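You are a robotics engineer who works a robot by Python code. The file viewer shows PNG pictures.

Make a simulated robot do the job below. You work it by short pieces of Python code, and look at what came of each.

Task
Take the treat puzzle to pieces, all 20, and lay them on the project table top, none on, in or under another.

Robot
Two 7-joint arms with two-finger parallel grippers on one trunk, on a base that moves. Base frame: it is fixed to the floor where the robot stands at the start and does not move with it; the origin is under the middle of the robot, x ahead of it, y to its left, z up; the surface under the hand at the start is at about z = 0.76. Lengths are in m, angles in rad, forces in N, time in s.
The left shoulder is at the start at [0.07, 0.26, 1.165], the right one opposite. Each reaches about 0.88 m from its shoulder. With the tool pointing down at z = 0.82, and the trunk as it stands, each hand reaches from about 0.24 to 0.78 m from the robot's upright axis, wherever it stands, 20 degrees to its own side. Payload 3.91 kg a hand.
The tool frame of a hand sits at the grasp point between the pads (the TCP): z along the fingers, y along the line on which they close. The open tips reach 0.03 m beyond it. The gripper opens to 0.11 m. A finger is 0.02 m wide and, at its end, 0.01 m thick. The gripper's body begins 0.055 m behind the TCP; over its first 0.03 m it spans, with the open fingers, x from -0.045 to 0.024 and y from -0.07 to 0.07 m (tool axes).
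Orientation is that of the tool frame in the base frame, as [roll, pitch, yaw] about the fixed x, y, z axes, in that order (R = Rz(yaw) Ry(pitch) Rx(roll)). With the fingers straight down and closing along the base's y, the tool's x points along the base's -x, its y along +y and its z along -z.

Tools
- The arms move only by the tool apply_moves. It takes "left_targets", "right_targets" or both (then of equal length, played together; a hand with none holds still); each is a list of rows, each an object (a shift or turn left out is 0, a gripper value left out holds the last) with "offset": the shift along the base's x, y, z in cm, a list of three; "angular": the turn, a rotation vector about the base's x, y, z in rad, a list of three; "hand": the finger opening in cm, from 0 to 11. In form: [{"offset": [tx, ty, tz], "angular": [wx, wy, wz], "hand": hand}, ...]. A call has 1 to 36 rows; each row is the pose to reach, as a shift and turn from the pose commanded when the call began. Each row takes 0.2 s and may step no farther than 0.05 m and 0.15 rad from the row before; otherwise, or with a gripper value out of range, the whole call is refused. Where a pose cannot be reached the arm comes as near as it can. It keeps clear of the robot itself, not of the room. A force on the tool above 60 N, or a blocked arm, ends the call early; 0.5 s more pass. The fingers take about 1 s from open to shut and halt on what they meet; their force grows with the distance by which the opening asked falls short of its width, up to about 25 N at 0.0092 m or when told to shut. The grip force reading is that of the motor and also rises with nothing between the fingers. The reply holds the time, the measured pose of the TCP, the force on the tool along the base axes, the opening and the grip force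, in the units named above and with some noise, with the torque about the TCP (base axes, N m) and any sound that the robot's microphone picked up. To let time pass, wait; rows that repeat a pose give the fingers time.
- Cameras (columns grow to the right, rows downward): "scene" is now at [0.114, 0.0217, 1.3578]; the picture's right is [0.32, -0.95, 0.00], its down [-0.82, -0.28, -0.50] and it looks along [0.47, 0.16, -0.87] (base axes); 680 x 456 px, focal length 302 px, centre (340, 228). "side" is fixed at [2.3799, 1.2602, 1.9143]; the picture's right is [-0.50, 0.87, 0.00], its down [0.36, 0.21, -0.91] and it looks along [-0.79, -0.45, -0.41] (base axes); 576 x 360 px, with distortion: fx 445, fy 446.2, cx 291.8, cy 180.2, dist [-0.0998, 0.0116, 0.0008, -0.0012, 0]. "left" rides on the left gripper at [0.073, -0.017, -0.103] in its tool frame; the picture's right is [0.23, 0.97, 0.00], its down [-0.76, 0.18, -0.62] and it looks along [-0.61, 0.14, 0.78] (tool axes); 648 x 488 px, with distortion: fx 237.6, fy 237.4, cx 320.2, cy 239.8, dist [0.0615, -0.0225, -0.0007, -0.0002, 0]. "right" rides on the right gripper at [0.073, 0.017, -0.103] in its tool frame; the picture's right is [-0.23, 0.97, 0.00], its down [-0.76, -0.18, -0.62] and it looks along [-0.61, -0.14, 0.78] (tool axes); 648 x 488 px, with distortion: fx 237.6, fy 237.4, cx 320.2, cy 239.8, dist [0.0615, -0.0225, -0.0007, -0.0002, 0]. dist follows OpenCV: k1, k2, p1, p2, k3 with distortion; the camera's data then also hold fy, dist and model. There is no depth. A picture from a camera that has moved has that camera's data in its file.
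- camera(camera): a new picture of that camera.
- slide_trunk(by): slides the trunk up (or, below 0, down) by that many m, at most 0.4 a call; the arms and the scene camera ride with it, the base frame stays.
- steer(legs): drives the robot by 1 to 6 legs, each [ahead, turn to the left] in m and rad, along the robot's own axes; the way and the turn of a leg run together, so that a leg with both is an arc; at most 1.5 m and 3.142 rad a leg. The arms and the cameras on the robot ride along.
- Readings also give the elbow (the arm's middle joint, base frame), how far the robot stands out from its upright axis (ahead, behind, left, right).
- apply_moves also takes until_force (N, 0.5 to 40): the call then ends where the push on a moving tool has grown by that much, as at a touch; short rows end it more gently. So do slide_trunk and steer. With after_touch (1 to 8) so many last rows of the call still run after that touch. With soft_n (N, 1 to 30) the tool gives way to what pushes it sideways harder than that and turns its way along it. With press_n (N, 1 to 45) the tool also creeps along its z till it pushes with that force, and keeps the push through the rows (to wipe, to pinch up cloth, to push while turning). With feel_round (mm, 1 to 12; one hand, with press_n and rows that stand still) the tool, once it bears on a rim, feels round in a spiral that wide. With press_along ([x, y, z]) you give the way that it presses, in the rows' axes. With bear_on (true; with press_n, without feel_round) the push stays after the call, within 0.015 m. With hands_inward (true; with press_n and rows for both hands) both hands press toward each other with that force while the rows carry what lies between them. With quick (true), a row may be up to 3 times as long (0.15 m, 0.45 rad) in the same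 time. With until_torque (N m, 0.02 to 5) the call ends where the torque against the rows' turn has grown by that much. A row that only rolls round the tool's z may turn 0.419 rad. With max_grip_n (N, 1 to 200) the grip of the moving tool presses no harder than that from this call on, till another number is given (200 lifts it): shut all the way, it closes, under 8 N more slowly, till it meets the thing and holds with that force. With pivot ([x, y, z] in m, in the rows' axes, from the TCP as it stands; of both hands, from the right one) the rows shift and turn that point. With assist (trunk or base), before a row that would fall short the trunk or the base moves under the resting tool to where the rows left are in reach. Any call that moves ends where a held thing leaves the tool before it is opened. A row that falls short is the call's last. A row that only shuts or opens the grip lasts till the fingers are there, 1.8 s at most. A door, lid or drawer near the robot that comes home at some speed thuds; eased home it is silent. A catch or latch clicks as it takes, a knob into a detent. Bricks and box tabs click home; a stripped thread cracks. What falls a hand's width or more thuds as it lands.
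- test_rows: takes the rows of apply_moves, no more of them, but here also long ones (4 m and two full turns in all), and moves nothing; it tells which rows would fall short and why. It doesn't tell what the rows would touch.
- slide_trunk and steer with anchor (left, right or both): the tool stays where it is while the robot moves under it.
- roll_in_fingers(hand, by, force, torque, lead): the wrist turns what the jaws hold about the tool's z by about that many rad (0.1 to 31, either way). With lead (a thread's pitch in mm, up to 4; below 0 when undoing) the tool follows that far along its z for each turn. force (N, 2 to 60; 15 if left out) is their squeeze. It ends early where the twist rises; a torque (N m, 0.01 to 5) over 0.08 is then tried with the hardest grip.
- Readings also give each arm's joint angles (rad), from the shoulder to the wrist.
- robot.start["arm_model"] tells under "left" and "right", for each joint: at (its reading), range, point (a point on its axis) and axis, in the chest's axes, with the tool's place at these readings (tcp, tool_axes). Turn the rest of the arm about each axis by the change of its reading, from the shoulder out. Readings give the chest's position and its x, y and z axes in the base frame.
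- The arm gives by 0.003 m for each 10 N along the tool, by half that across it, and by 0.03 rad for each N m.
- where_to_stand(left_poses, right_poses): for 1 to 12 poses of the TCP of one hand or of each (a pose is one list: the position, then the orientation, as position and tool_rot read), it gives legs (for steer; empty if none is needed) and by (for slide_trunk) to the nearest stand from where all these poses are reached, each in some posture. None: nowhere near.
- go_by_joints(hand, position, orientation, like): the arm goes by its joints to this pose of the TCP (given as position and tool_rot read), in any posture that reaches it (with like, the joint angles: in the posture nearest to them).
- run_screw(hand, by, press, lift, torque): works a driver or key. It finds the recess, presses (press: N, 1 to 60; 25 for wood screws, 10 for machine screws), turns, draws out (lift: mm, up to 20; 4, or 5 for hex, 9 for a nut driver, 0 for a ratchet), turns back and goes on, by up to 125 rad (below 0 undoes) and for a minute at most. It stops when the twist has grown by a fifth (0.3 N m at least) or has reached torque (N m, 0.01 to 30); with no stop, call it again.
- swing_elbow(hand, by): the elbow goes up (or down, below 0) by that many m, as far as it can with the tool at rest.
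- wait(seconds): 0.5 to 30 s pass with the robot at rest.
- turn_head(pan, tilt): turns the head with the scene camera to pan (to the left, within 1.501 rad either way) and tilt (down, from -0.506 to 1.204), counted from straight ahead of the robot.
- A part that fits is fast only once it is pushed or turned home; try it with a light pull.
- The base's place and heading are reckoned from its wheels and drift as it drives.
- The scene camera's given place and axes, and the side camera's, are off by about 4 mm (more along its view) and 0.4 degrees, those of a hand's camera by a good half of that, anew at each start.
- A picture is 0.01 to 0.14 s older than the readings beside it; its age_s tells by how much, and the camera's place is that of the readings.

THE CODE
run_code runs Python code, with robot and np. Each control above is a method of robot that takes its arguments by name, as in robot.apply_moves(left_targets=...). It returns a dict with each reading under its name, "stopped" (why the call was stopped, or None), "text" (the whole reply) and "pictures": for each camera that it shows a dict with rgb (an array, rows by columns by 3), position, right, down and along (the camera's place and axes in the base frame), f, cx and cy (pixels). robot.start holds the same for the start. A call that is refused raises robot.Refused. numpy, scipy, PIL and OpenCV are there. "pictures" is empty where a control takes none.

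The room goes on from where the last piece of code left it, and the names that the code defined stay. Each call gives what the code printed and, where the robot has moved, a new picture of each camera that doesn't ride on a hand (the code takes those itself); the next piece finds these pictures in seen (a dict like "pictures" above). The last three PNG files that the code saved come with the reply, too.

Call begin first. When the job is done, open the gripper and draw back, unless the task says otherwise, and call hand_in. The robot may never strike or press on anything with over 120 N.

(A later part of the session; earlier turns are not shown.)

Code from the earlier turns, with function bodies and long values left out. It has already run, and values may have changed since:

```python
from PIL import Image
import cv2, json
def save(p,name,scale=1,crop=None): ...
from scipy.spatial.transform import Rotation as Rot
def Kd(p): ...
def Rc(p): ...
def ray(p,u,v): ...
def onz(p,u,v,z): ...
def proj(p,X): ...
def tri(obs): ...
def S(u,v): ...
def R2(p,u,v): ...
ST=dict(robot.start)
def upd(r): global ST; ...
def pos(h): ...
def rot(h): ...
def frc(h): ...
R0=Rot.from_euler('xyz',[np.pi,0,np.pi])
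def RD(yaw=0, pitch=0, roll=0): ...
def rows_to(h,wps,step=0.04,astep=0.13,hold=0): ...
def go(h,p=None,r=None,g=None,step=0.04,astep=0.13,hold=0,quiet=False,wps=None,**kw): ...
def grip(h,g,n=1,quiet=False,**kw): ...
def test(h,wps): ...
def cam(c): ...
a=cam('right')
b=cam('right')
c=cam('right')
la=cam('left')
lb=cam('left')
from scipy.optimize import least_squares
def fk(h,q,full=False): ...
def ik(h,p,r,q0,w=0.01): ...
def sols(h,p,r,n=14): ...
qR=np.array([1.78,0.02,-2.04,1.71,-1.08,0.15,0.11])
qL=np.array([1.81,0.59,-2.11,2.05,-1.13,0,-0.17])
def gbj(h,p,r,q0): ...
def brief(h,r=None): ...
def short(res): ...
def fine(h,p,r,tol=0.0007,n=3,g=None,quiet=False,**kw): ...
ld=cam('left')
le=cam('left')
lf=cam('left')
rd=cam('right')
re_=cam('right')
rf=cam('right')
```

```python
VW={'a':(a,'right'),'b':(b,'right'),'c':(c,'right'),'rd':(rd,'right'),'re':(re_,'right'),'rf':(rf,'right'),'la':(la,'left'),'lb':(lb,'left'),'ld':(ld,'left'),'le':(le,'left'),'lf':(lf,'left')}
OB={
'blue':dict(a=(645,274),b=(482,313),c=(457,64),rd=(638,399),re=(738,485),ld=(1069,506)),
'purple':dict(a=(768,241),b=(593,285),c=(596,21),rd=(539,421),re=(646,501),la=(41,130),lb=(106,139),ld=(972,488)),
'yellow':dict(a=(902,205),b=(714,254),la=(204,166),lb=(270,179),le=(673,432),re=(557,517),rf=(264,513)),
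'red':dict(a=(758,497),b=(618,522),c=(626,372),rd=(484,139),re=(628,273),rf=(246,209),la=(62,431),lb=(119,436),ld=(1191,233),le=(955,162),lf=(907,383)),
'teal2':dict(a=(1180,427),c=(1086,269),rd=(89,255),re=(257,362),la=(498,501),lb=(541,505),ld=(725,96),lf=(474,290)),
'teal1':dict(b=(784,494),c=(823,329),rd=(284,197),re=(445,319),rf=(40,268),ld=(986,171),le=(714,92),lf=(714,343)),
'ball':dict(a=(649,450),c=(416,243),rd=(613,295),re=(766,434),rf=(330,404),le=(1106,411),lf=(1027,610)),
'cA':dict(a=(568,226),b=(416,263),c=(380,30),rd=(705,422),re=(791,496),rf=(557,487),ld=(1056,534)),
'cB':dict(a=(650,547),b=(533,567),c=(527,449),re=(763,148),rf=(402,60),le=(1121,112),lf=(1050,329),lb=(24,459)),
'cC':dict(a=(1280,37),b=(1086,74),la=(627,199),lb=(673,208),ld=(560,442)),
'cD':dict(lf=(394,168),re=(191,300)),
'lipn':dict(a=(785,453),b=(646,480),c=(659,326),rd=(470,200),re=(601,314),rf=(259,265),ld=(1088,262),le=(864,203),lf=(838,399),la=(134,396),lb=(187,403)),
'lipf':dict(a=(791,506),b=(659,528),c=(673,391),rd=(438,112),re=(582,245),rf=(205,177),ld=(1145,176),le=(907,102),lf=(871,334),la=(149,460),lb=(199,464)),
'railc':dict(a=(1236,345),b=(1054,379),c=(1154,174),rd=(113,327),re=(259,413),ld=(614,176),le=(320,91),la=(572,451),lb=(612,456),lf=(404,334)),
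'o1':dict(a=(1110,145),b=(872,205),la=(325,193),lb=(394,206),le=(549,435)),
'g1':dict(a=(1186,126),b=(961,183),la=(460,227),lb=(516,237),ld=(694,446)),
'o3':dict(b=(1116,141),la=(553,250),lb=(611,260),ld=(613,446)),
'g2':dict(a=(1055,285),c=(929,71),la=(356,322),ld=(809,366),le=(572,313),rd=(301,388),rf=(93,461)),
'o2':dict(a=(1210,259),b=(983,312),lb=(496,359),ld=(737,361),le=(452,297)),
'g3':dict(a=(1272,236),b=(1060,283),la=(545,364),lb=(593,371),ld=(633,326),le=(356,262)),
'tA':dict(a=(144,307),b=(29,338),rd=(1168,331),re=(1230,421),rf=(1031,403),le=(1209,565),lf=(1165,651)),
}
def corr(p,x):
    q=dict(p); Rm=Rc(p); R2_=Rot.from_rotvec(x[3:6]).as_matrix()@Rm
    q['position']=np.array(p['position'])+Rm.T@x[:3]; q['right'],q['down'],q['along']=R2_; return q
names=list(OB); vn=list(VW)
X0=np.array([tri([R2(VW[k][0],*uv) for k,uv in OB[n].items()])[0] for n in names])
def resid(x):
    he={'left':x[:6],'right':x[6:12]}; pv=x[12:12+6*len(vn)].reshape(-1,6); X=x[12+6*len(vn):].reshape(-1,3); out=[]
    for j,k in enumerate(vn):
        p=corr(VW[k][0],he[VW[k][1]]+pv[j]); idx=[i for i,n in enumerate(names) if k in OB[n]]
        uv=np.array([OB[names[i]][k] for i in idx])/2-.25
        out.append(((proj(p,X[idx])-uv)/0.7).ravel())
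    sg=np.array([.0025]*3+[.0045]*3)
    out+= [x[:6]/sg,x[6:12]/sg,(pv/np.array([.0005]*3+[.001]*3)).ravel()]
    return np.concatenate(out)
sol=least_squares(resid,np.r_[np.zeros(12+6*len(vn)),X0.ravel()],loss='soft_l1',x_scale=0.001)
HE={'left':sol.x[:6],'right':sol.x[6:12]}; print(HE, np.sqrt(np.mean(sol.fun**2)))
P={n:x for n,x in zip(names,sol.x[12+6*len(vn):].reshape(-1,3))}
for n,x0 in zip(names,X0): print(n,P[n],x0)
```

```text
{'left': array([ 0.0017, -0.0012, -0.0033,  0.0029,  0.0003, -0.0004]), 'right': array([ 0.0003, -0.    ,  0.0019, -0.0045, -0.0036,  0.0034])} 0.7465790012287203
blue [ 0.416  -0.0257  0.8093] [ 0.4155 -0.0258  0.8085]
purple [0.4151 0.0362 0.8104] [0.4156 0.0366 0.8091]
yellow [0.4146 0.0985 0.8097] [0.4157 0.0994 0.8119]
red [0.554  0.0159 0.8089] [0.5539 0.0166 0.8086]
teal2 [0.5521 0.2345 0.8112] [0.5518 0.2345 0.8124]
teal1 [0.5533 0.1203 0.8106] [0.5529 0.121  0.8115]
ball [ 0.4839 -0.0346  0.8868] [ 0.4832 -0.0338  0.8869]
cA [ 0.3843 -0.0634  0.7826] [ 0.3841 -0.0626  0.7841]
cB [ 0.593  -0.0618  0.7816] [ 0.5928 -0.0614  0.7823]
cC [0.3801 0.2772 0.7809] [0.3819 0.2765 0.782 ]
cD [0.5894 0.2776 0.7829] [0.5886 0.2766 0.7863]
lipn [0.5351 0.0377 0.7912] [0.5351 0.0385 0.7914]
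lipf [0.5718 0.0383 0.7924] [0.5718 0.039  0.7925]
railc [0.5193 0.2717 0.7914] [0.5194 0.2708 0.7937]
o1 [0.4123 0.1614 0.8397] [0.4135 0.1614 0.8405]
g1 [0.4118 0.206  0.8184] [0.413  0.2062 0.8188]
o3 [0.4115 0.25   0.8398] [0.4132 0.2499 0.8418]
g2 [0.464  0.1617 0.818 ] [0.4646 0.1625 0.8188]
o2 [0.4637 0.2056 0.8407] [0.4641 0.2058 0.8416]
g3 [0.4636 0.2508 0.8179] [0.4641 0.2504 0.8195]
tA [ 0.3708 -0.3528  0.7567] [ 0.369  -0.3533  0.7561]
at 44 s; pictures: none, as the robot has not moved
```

```python
def cam(c):
    p=robot.camera(camera=c)['pictures'][c]
    return corr(p,HE[c]) if c in HE else p
def down(h,d,f=3,step=0.004,**kw):
    n=int(np.ceil(d/step))
    rows=[{'offset':[0,0,-100*d*(i+1)/n]} for i in range(n)]
    res=upd(robot.apply_moves(**{h+'_targets':rows},until_force=f,**kw)); brief(h); return res
go('left',[0.45,0.40,0.82],RD(180),0.03,hold=1)
down('left',0.04,3,0.002)
go('left',[0.45,0.40,0.86],RD(180),hold=1)
go('right',[0.48,-0.2,0.82],RD(180),0.03,hold=1)
down('right',0.04,3,0.002)
go('right',[0.48,-0.2,0.95],RD(180),hold=1)
```

```text
l t 45.8 p [0.4497 0.403  0.8183] ypr [180.   -0.4  -0. ] F [0.0, -0.3, -0.5] M [0.0, 0.01, -0.02] w 0.0304 gf 0.0  
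l t 49.8 p [0.4515 0.4008 0.7911] ypr [180.1  -0.3   0. ] F [0.3, 0.4, 0.7] M [0.0, 0.0, 0.0] w 0.0303 gf 0.0 STOP: stopped in row 17 (left hand): the force on the tool changed by as much as was asked; the commanded pose now lies on the row's line, as far along as the tool got
    ["stopped in row 17 (left hand): the force on the tool changed by as much as was asked; the commanded pose now lies on the row's line, as far along as the tool got"]
l t 50.8 p [0.4506 0.3997 0.8567] ypr [180.1   0.2  -0.2] F [-0.2, -0.3, -0.1] M [-0.01, 0.03, -0.03] w 0.0304 gf 0.0  
r t 52.3 p [ 0.4797 -0.2004  0.8194] ypr [180.    0.    0.1] F [-0.3, 0.4, -0.4] M [0.0, 0.03, 0.03] w 0.0301 gf 0.0  
r t 56.2 p [ 0.4792 -0.2003  0.7894] ypr [180.    0.    0.1] F [-0.8, -0.5, 0.3] M [-0.02, 0.04, 0.0] w 0.0301 gf 0.1 STOP: stopped in row 17 (right hand): the force on the tool changed by as much as was asked; the commanded pose now lies on the row's line, as far along as the tool got
    ["stopped in row 17 (right hand): the force on the tool changed by as much as was asked; the commanded pose now lies on the row's line, as far along as the tool got"]
r t 57.8 p [ 0.4809 -0.1997  0.9501] ypr [180.    0.    0.1] F [0.1, -0.2, -0.4] M [-0.01, -0.01, -0.02] w 0.0301 gf 0.1
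at 58 s; pictures: scene, side
```

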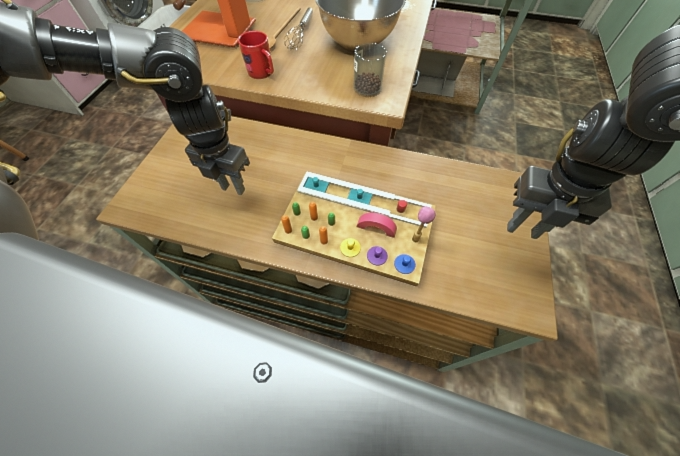

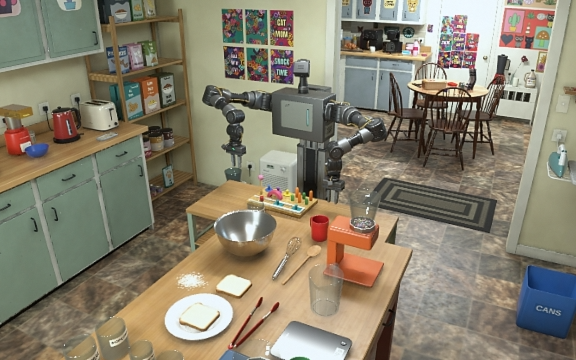

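```python
_brief=brief
def brief(h,r=None):
    r=r or ST
    e=rot(h)*R0.inv(); y=e.as_euler('ZYX',degrees=True); y[0]%=360
    print(h[0],'t',r['time'],'p',pos(h),'ypr',np.round(y,1),'F',r[h+'_force'],'M',r[h+'_moment'],'w',r[h+'_grip_width'],'gf',r[h+'_grasp_force'],('STOP: '+r['stopped'][:110]) if r['stopped'] else '')
    ex=[ln for ln in r['text'].split('\n') if not any(ln.startswith(k) for k in ['time','left_','right_','trunk travel','robot x','stands out','chest','head pan','left joints allow','right joints allow','stopped in'])]
    if ex: print('   ',ex)
def mark(p,name,pts,scale=2,crop=None):
    im=np.asarray(p['rgb']).astype(np.uint8)
    x0,y0=(crop[0],crop[1]) if crop else (0,0)
    if crop: im=im[crop[1]:crop[3],crop[0]:crop[2]]
    im=cv2.resize(im,None,fx=scale,fy=scale,interpolation=cv2.INTER_CUBIC)
    if len(pts):
        for u,v in proj(p,pts):
            cv2.drawMarker(im,(int(round((u-x0+.5)*scale-.5)),int(round((v-y0+.5)*scale-.5))),(255,0,255),cv2.MARKER_CROSS,9,1)
    Image.fromarray(im).save(name)
HC=(170,60,490,300)
go('left',[0.43,0.33,0.90],RD(180),0.034,quiet=True)
t=P['o3']
fine('left',[t[0],t[1],0.885],RD(180))
p1=cam('left'); mark(p1,'a.png',[P[k] for k in ['o3','g1','g3','o2','g2','o1']],3,HC)
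go('left',[t[0],t[1],0.84],RD(180),step=0.008,until_force=4)
fine('left',[t[0],t[1],0.84],RD(180))
p2=cam('left'); mark(p2,'b.png',[P[k] for k in ['o3','g1','g3','o2','g2','o1']],3,HC)
```

```text
l t 62.5 p [0.4111 0.2487 0.8836] ypr [179.9   0.   -0.3] F [-1.0, 0.9, 0.1] M [0.0, 0.0, -0.01] w 0.0343 gf 0.1 
l t 64.7 p [0.4117 0.2509 0.8385] ypr [179.9   0.1   0.1] F [0.7, -0.6, 0.8] M [0.0, -0.02, 0.0] w 0.0343 gf 0.1 
l t 65.1 p [0.4118 0.2502 0.8397] ypr [179.9   0.1   0.1] F [0.7, -0.8, -0.8] M [-0.01, 0.01, 0.03] w 0.0343 gf 0.1
at 65 s; pictures: scene, side, a.png, b.png
```

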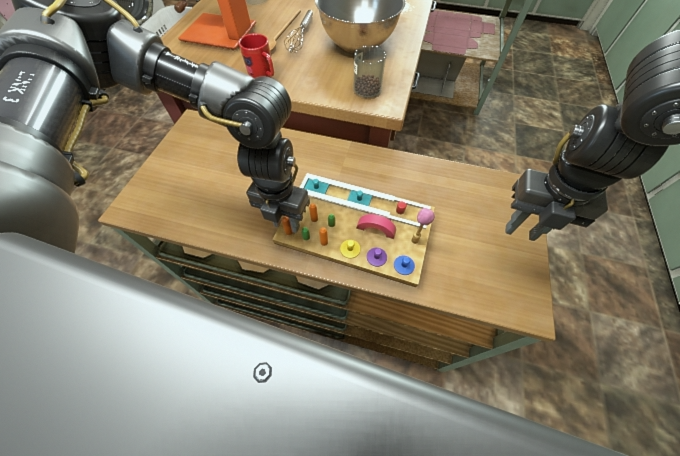

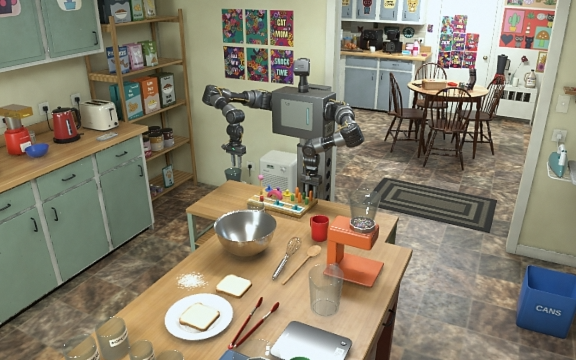

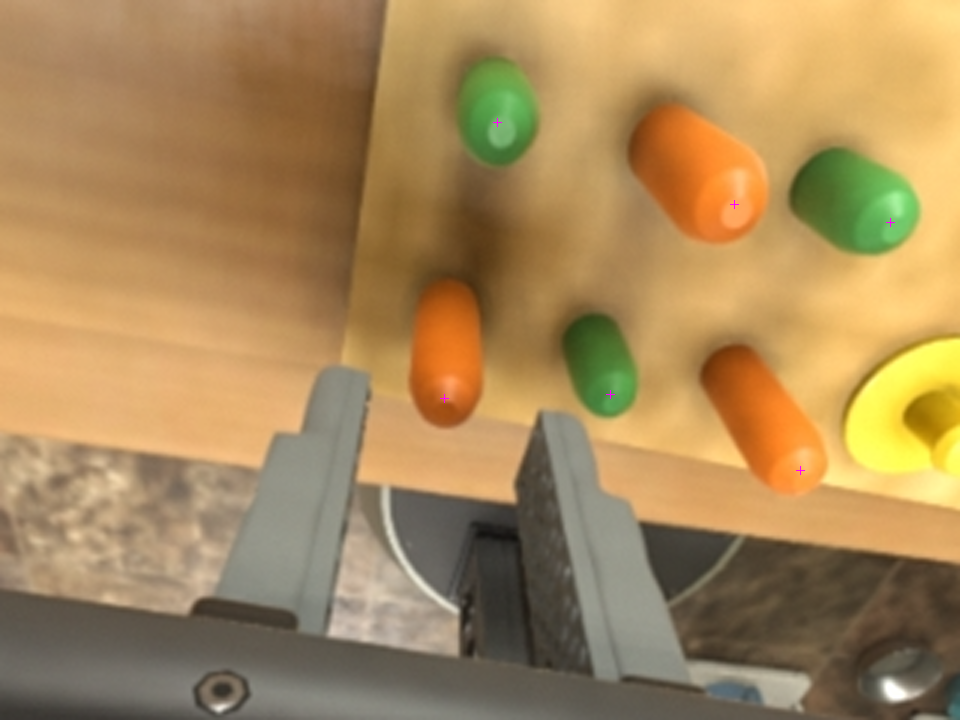

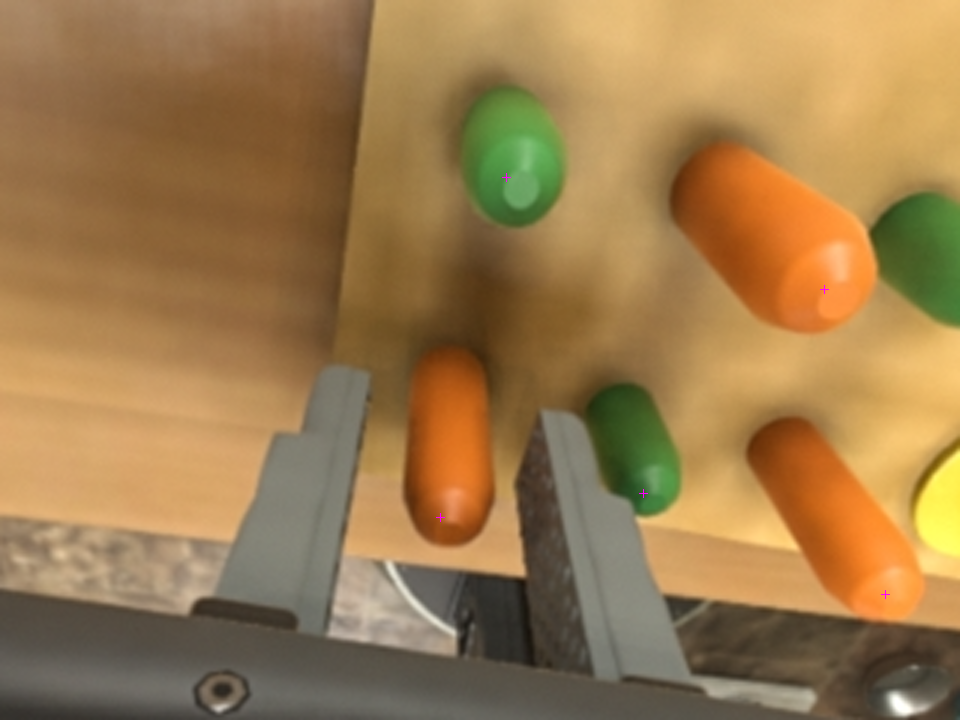

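```python
def fmean(h,s=0.5):
    upd(robot.wait(seconds=s)); brief(h); return frc(h)
def up(h,d,f=8,step=0.003,**kw):
    n=int(np.ceil(d/step))
    rows=[{'offset':[0,0,100*d*(i+1)/n]} for i in range(n)]
    res=upd(robot.apply_moves(**{h+'_targets':rows},until_force=f,**kw)); brief(h); return res
fmean('left')
grip('left',0.0,max_grip_n=20); fmean('left')
up('left',0.006,8,0.001); fmean('left')
p2=cam('left'); mark(p2,'a.png',[P[k] for k in ['o3','g1','g3','o2','g2','o1']],3,HC)
```

```text
l t 65.6 p [0.4117 0.25   0.8399] ypr [179.9   0.1   0.1] F [0.2, 0.9, -0.3] M [-0.02, -0.01, 0.0] w 0.0343 gf 0.0 
l t 66.7 p [0.4127 0.2502 0.8401] ypr [180.2   0.1   0.1] F [-1.0, 0.8, 1.4] M [0.02, 0.0, -0.04] w 0.0169 gf 18.2 
l t 67.2 p [0.4127 0.2502 0.8401] ypr [180.2   0.1   0.1] F [-0.1, -0.4, 0.4] M [-0.01, 0.01, -0.03] w 0.0169 gf 17.4 
l t 68.8 p [0.4118 0.2511 0.8438] ypr [180.3   0.1   0.3] F [0.9, 0.1, -6.8] M [-0.05, -0.05, 0.0] w 0.0169 gf 17.4 
l t 69.4 p [0.4118 0.2511 0.8439] ypr [180.3   0.1   0.3] F [0.3, -0.2, -7.6] M [-0.01, -0.03, 0.02] w 0.0169 gf 17.9
at 69 s; pictures: scene, side, a.png
```

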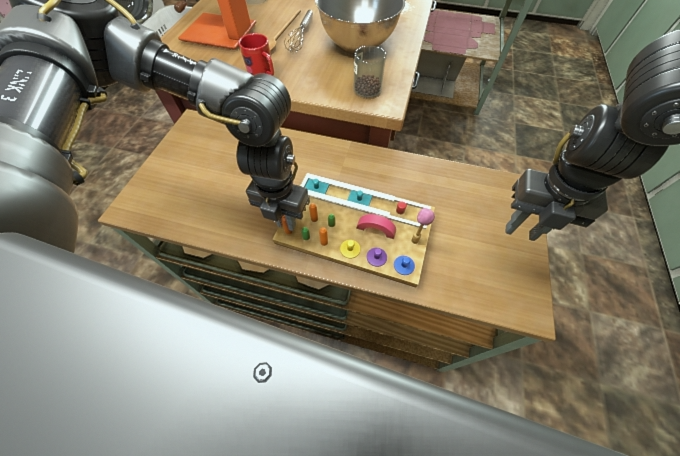

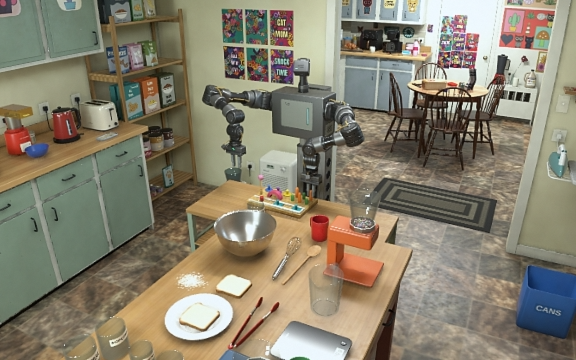

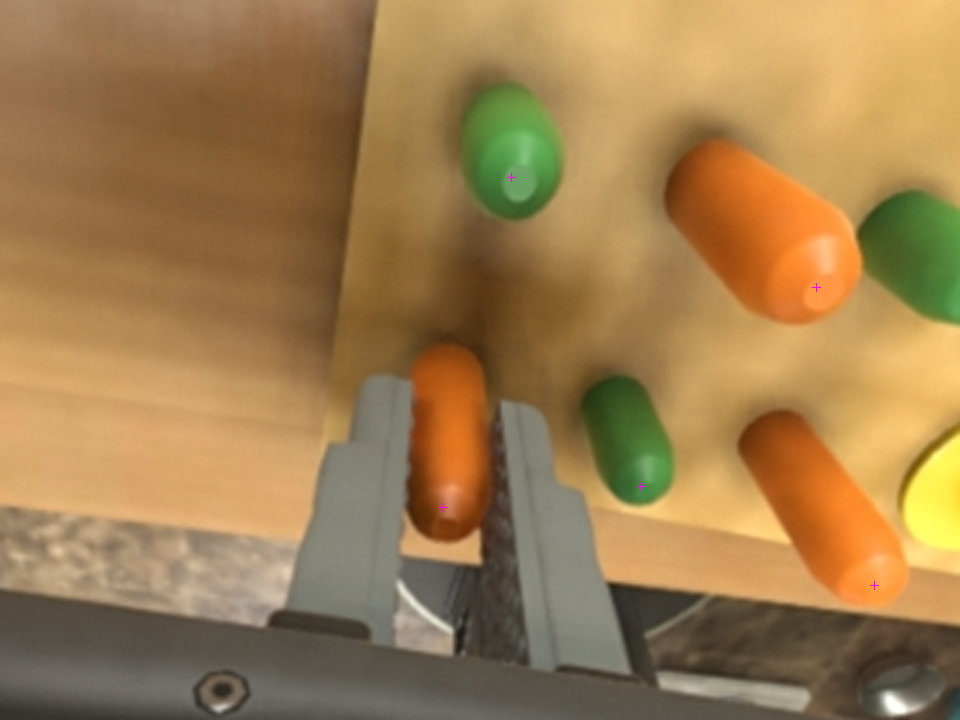

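```python
for i in range(2):
    up('left',0.002,6,0.001); fmean('left')
p2=cam('left'); mark(p2,'a.png',[P[k] for k in ['o3','g1','g3','o2','g2','o1']],3,HC)
s2=cam('scene'); save(s2,'b.png',5,(250,150,460,300))
```

```text
l t 70.2 p [0.4116 0.2493 0.8464] ypr [180.2   0.3   0.1] F [0.9, 0.5, -1.8] M [0.02, -0.1, 0.05] w 0.0169 gf 17.5 
l t 70.8 p [0.4116 0.2493 0.8464] ypr [180.2   0.3   0.1] F [2.2, 0.8, -1.2] M [0.1, -0.1, 0.03] w 0.0169 gf 17.7 
l t 71.6 p [0.4112 0.2486 0.8497] ypr [180.2   0.3   0.4] F [3.5, -0.2, 0.0] M [-0.05, -0.19, 0.01] w 0.0169 gf 18.0 
    ['heard: pop']
l t 72.1 p [0.4112 0.2486 0.8498] ypr [180.2   0.3   0.4] F [2.5, -1.0, -0.5] M [-0.05, -0.2, 0.0] w 0.0169 gf 17.9
at 72 s; pictures: scene, side, a.png, b.png
```

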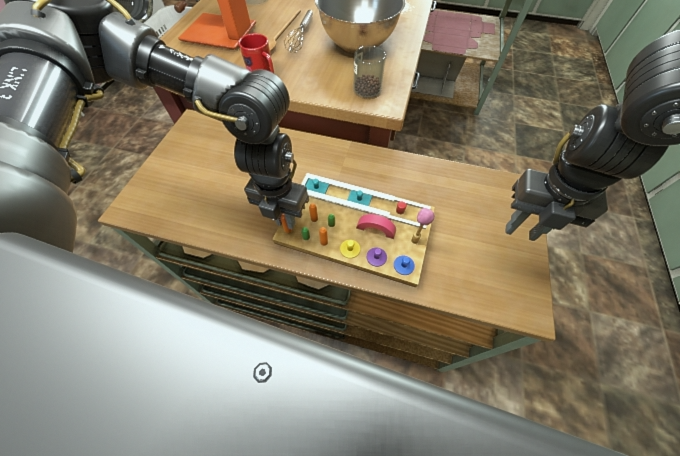

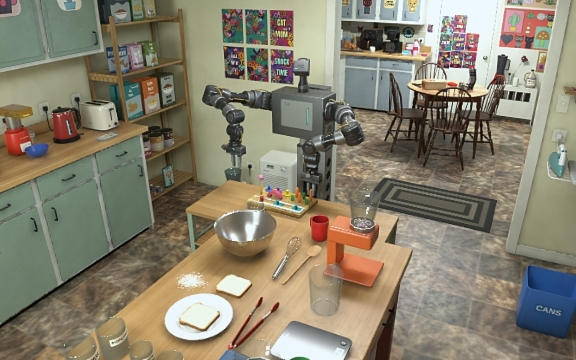

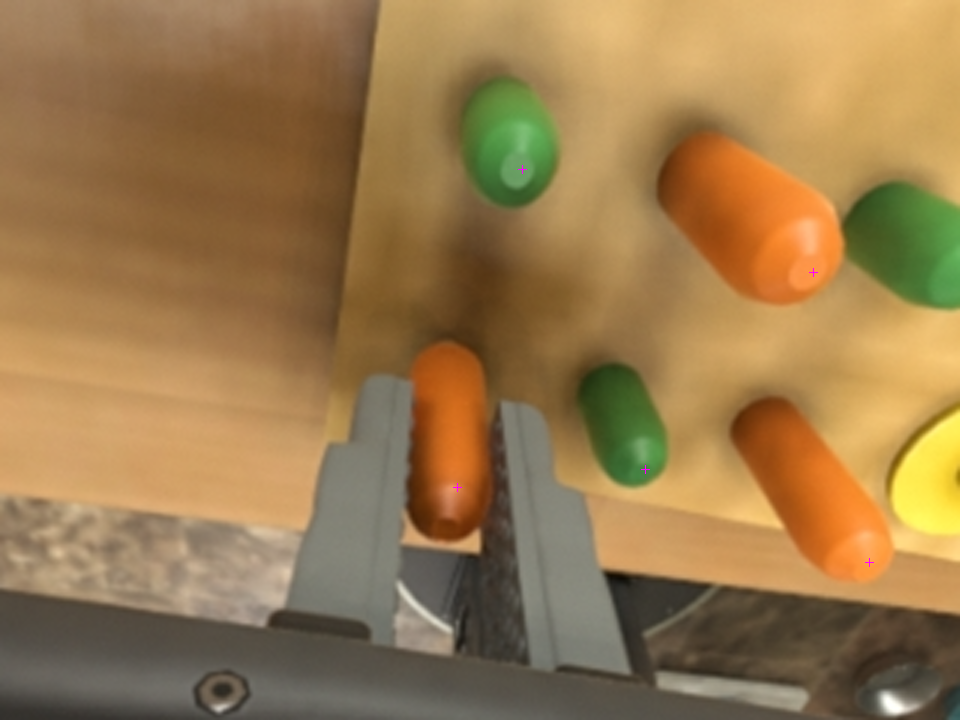

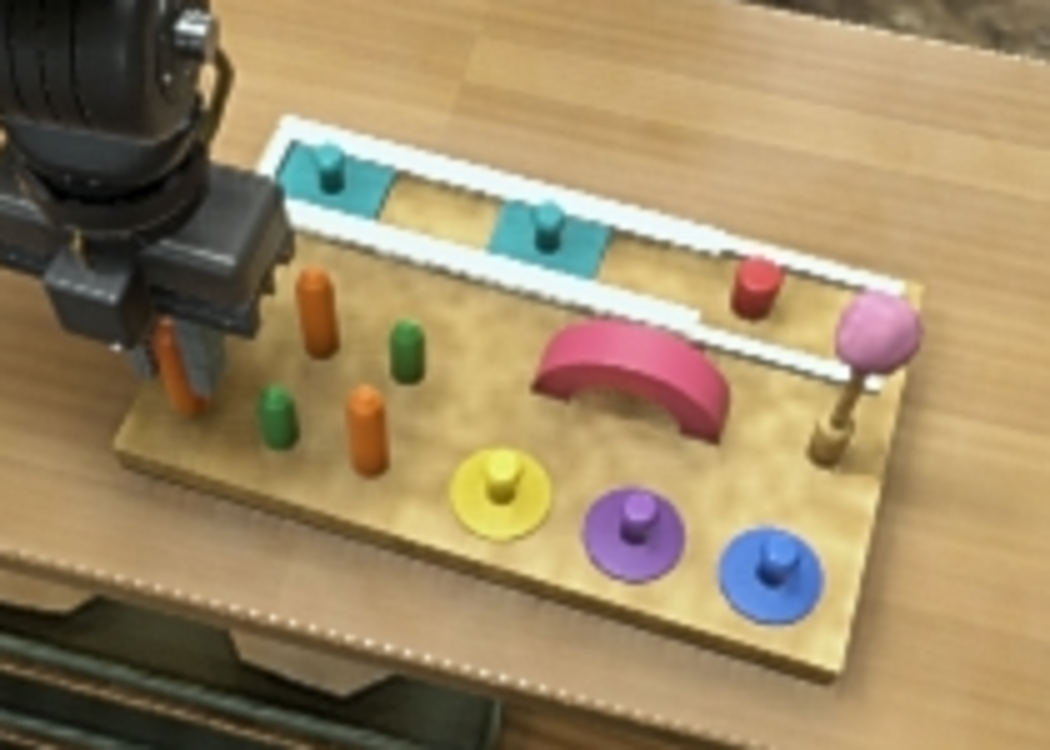

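```python
up('left',0.02,6,0.002); fmean('left')
go('left',[0.412,0.25,0.93],RD(180),step=0.02,hold=1)
p2=cam('left'); mark(p2,'a.png',[],3,HC)
go('left',[0.50,0.33,1.02],RD(180),hold=1)
s2=cam('scene'); u,v=proj(s2,pos('left')-[0,0,0.03])[0].astype(int); save(s2,'b.png',8,(u-50,v-50,u+50,v+50))
```

```text
l t 74.6 p [0.4114 0.2485 0.8704] ypr [180.2   0.1   0.1] F [0.2, -0.3, -1.6] M [0.03, 0.01, -0.02] w 0.0169 gf 17.6 
l t 75.1 p [0.4115 0.2487 0.8702] ypr [180.2   0.1   0.1] F [-1.1, 0.1, -0.1] M [-0.04, -0.02, -0.01] w 0.0169 gf 18.2 
l t 76.3 p [0.4121 0.2508 0.9293] ypr [179.8   0.   -0.2] F [0.2, 0.0, -1.0] M [0.02, -0.01, 0.0] w 0.0169 gf 17.4 
l t 77.7 p [0.4997 0.327  1.0197] ypr [180.2   0.1   0.1] F [0.2, -0.5, -0.6] M [-0.02, 0.01, -0.02] w 0.0169 gf 17.9
at 78 s; pictures: scene, side, a.png, b.png
```

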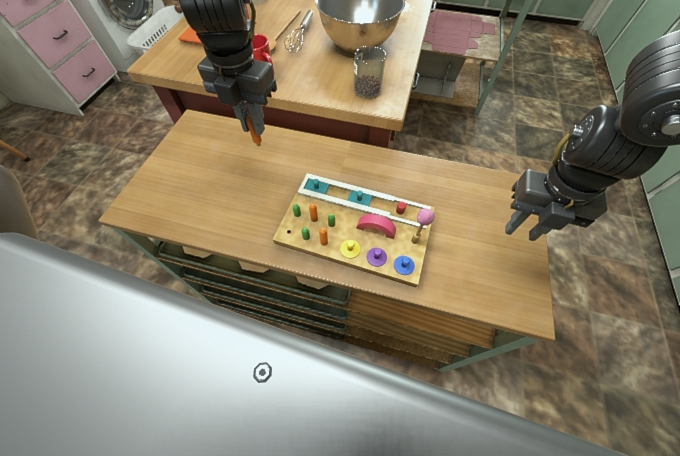

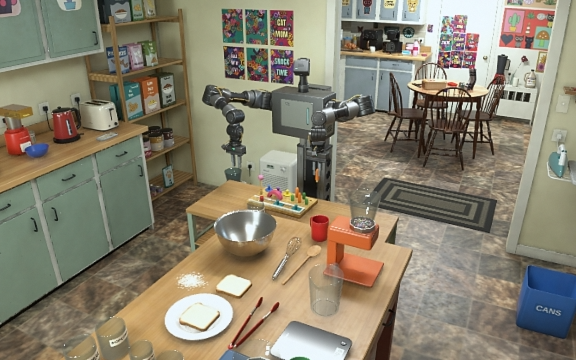

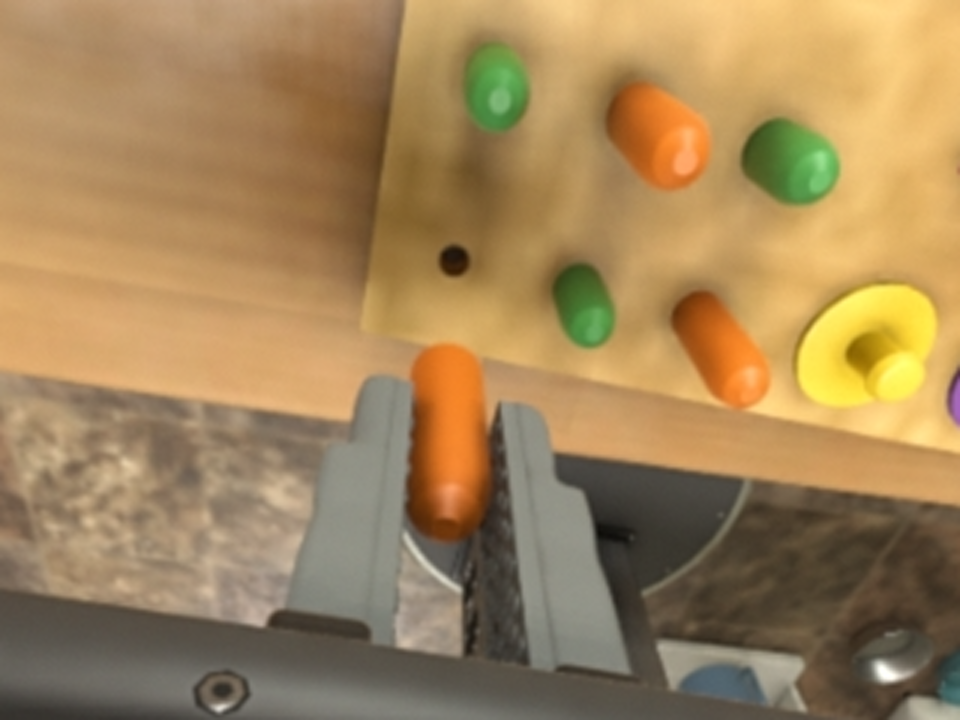

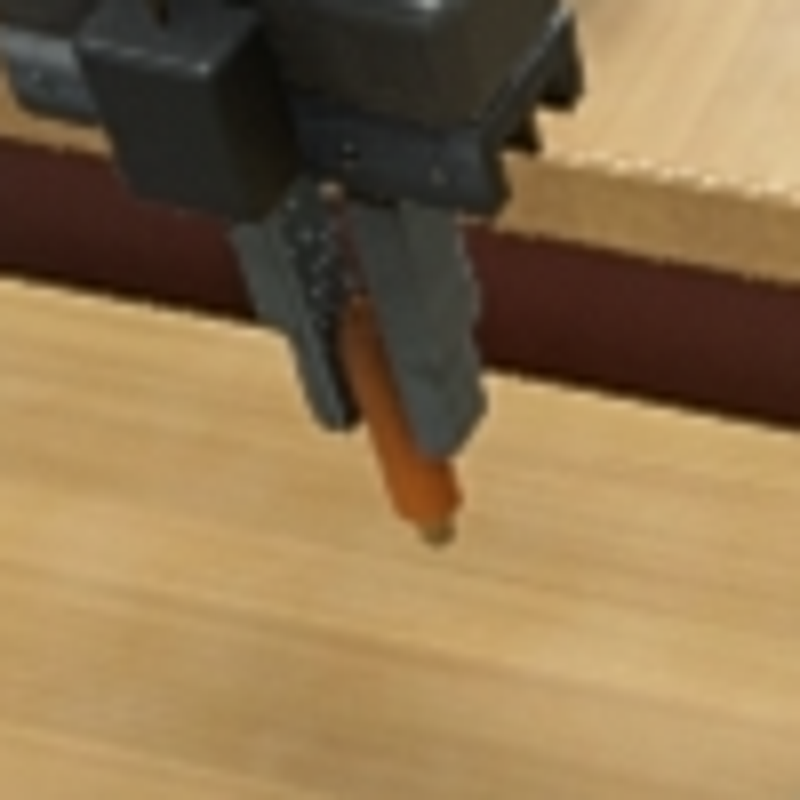

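```python
print(RD(180,-60).as_matrix())
for y in [0.37,0.5,0.61]:
    test('left',[([0.58,y,0.93],RD(180,-60)),([0.58,y,0.80],RD(180,-60))])
    q,e,m=ik('left',np.array([0.58,y,0.80]),RD(180,-60),np.array(ST['left_joint angles']),0.03); print(q,e,m); print(fk('left',q,True)[2][3:])
```

```text
[[ 0.5   -0.    -0.866]
 [-0.    -1.    -0.   ]
 [-0.866  0.    -0.5  ]]
left hand would fall short: row 3, 4, 5, 6 (row 3: joint 3, 5 at its end (1 is at the shoulder); short by 0.033 m and 0.279 rad; no clear posture reaches the last pose from here; it does with the base 0.1 m ahead and 0.0 to the left and the trunk moved by -0.15; with assist the robot looks for a place from which the rows are in reach)
[ 1.437   0.1904 -2.5656  0.6242 -1.4661  0.9656 -1.3262] 1.102910830702218 2.55351295663786e-14
[[0.4377 0.3146 1.1352]
 [0.6376 0.2946 1.015 ]
 [0.6262 0.3569 0.9701]
 [0.5955 0.3573 0.9245]]
left hand would fall short: row 2, 3, 4, 5, 6 (row 2: joint 3, 5 at its end (1 is at the shoulder); short by 0.011 m and 0.052 rad; no clear posture reaches the last pose from here; it does with the base 0.1 m ahead and 0.0 to the left and the trunk moved by -0.3; with assist the robot looks for a place from which the rows are in reach)
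[ 1.4148  0.3399 -2.5656  0.5343 -1.4661  0.796  -1.5439] 1.2839774000422537 4.440892098500626e-16
[[0.4237 0.3698 1.129 ]
 [0.629  0.3947 1.0192]
 [0.6078 0.4559 0.9765]
 [0.5804 0.4622 0.9292]]
left hand would fall short: row 2, 3, 4, 5, 6 (row 2: joint 3, 5 at its end (1 is at the shoulder); short by 0.028 m and 0.105 rad; no clear posture reaches the last pose from here; it does with the base 0.2 m ahead and 0.0 to the left and the trunk moved by -0.15; with assist the robot looks for a place from which the rows are in reach)
[ 1.3782  0.4391 -2.5656  0.407  -1.4391  0.6635 -1.7361] 1.5101303188430089 5.969247318660109e-10
[[0.408  0.4052 1.1186]
 [0.6126 0.4697 1.0246]
 [0.5862 0.5301 0.9837]
 [0.5616 0.5428 0.9361]]
at 78 s; pictures: scene, side
```

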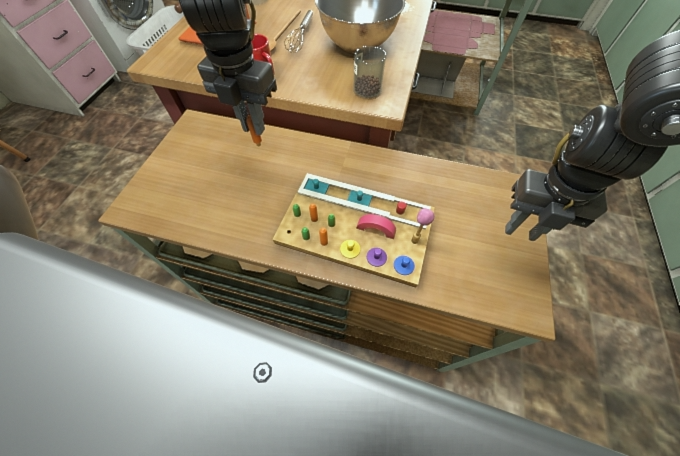

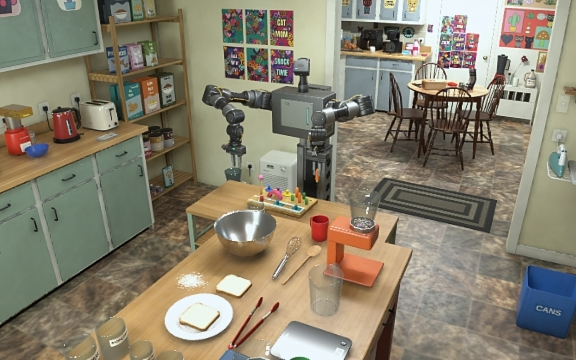

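```python
print(RD(180,60).as_matrix())
for y in [0.37,0.5,0.61]:
    test('left',[([0.58,y,0.93],RD(180,60)),([0.58,y,0.80],RD(180,60))])
    q,e,m=ik('left',np.array([0.58,y,0.80]),RD(180,60),np.array(ST['left_joint angles']),0.03); print(q,e,m); print(fk('left',q,True)[2][3:])
```

```text
[[ 0.5   -0.     0.866]
 [-0.    -1.    -0.   ]
 [ 0.866 -0.    -0.5  ]]
every row is in reach
[ 0.5876  0.9857 -1.3017  1.7873  0.3104 -0.7255 -1.932 ] 0.0001029986876877749 0.7260012817591923
[[0.2064 0.5586 1.0209]
 [0.3561 0.4182 0.9083]
 [0.4154 0.37   0.895 ]
 [0.4631 0.37   0.8675]]
every row is in reach
[ 0.5158  1.1496 -1.1715  1.5969  0.1743 -0.386  -1.7988] 4.544349898193986e-05 0.9163453882833419
[[0.1695 0.5933 1.0596]
 [0.3499 0.5285 0.9252]
 [0.4154 0.5    0.895 ]
 [0.4631 0.5    0.8675]]
every row is in reach
[ 0.5293  1.2005 -1.1557  1.3088  0.1265 -0.0602 -1.7261] 2.934897793291903e-05 1.2044435376117502
[[0.1632 0.6022 1.0762]
 [0.348  0.6146 0.9331]
 [0.4154 0.61   0.895 ]
 [0.4631 0.61   0.8675]]
at 78 s; pictures: scene, side
```

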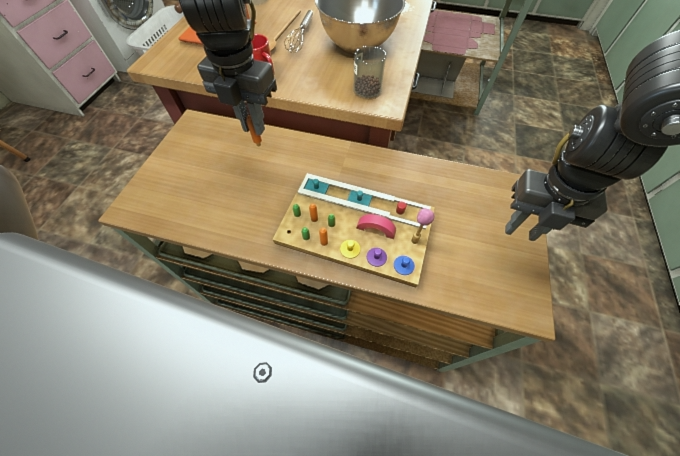

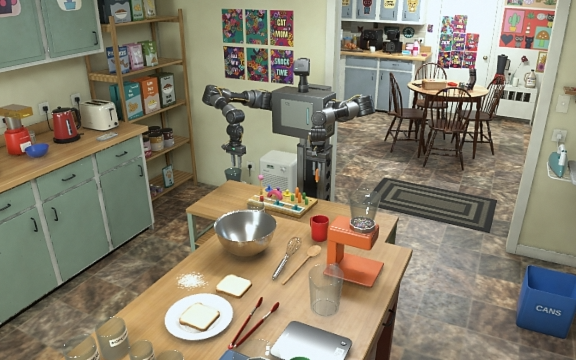

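```python
go('left',[0.56,0.60,0.92],RD(180,62),astep=0.1,hold=1)
go('left',[0.56,0.60,0.822],RD(180,62),step=0.02,hold=1)
down('left',0.035,2,0.002)
print(ST['left_joint angles'],ST['left_elbow'])
p2=cam('left'); mark(p2,'a.png',[],3,HC)
s2=cam('scene'); u,v=proj(s2,pos('left'))[0].astype(int); save(s2,'b.png',6,(u-70,v-60,u+70,v+60))
```

```text
l t 80.6 p [0.5582 0.6011 0.9209] ypr [180.6  61.7   0.5] F [0.3, 0.5, 0.1] M [0.06, -0.01, 0.02] w 0.0169 gf 18.1 
l t 82.3 p [0.5638 0.6015 0.8215] ypr [179.1  62.1  -0.5] F [-0.7, -0.6, -0.1] M [0.0, -0.03, 0.03] w 0.0169 gf 17.8 
l t 85.9 p [0.5629 0.6018 0.7949] ypr [179.1  62.1  -0.5] F [-0.1, 0.5, -0.3] M [0.02, -0.04, 0.03] w 0.0169 gf 17.5 STOP: stopped in row 16 (left hand): the force on the tool changed by as much as was asked; the commanded pose now l
[1.107, 1.215, -2.149, 1.358, 0.525, -0.169, -1.457] [0.2023, 0.605, 1.1175]
at 86 s; pictures: scene, side, a.png, b.png
```

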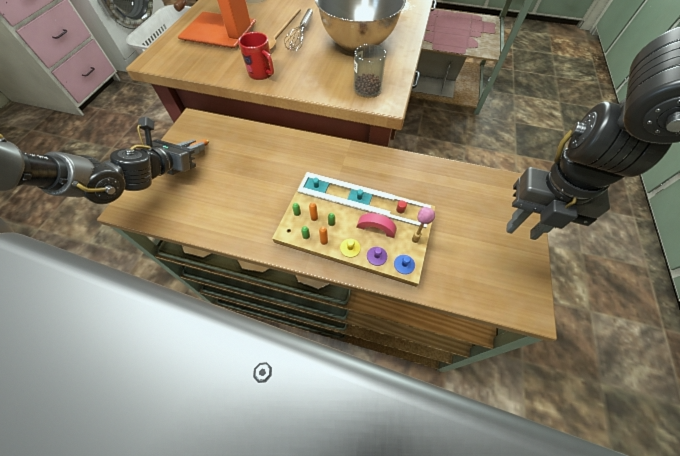

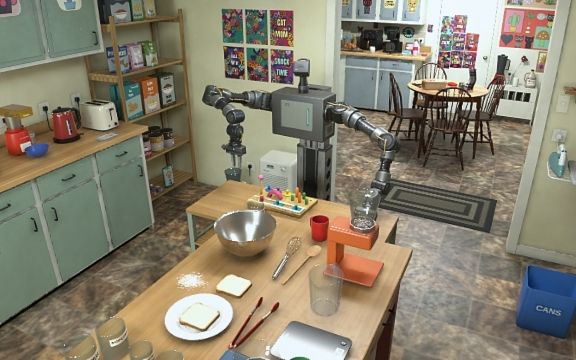

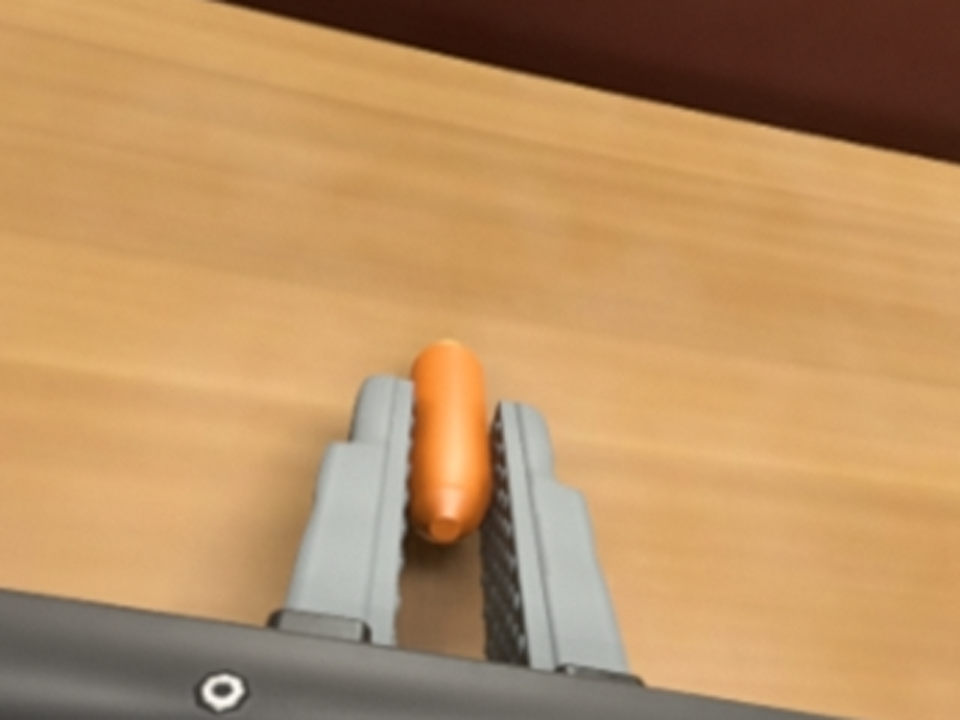

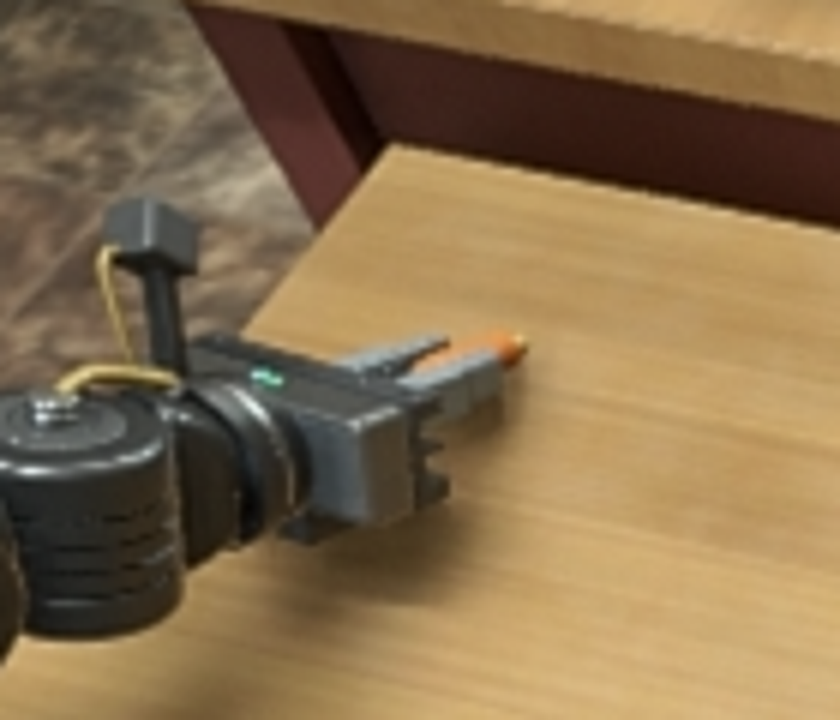

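```python
grip('left',0.0215,n=3); 
down('left',0.005,2,0.002)
fmean('left',1.0)
p2=cam('left'); mark(p2,'a.png',[],3,HC)
grip('left',0.030,n=2); fmean('left',1.5)
p2=cam('left'); mark(p2,'b.png',[],3,HC)
```

```text
l t 87.1 p [0.5631 0.6018 0.7946] ypr [179.1  62.1  -0.5] F [0.9, 0.7, -0.5] M [0.0, -0.02, 0.0] w 0.0216 gf 0.0 
l t 88.1 p [0.5616 0.6015 0.7924] ypr [179.1  62.1  -0.5] F [-0.8, -0.3, 0.7] M [0.01, 0.0, -0.02] w 0.0216 gf 0.1 
l t 89.2 p [0.5616 0.6016 0.792 ] ypr [179.1  62.1  -0.5] F [-0.3, -0.1, 0.2] M [0.01, 0.02, 0.03] w 0.0216 gf 0.0 
l t 90.0 p [0.5607 0.6006 0.7899] ypr [179.1  62.1  -0.5] F [0.4, -0.2, 0.5] M [-0.01, 0.01, -0.01] w 0.0297 gf 0.1 
l t 91.5 p [0.5607 0.6006 0.7899] ypr [179.1  62.1  -0.5] F [1.1, 0.0, 0.4] M [0.01, 0.0, -0.03] w 0.0297 gf 0.1
at 92 s; pictures: scene, side, a.png, b.png
```

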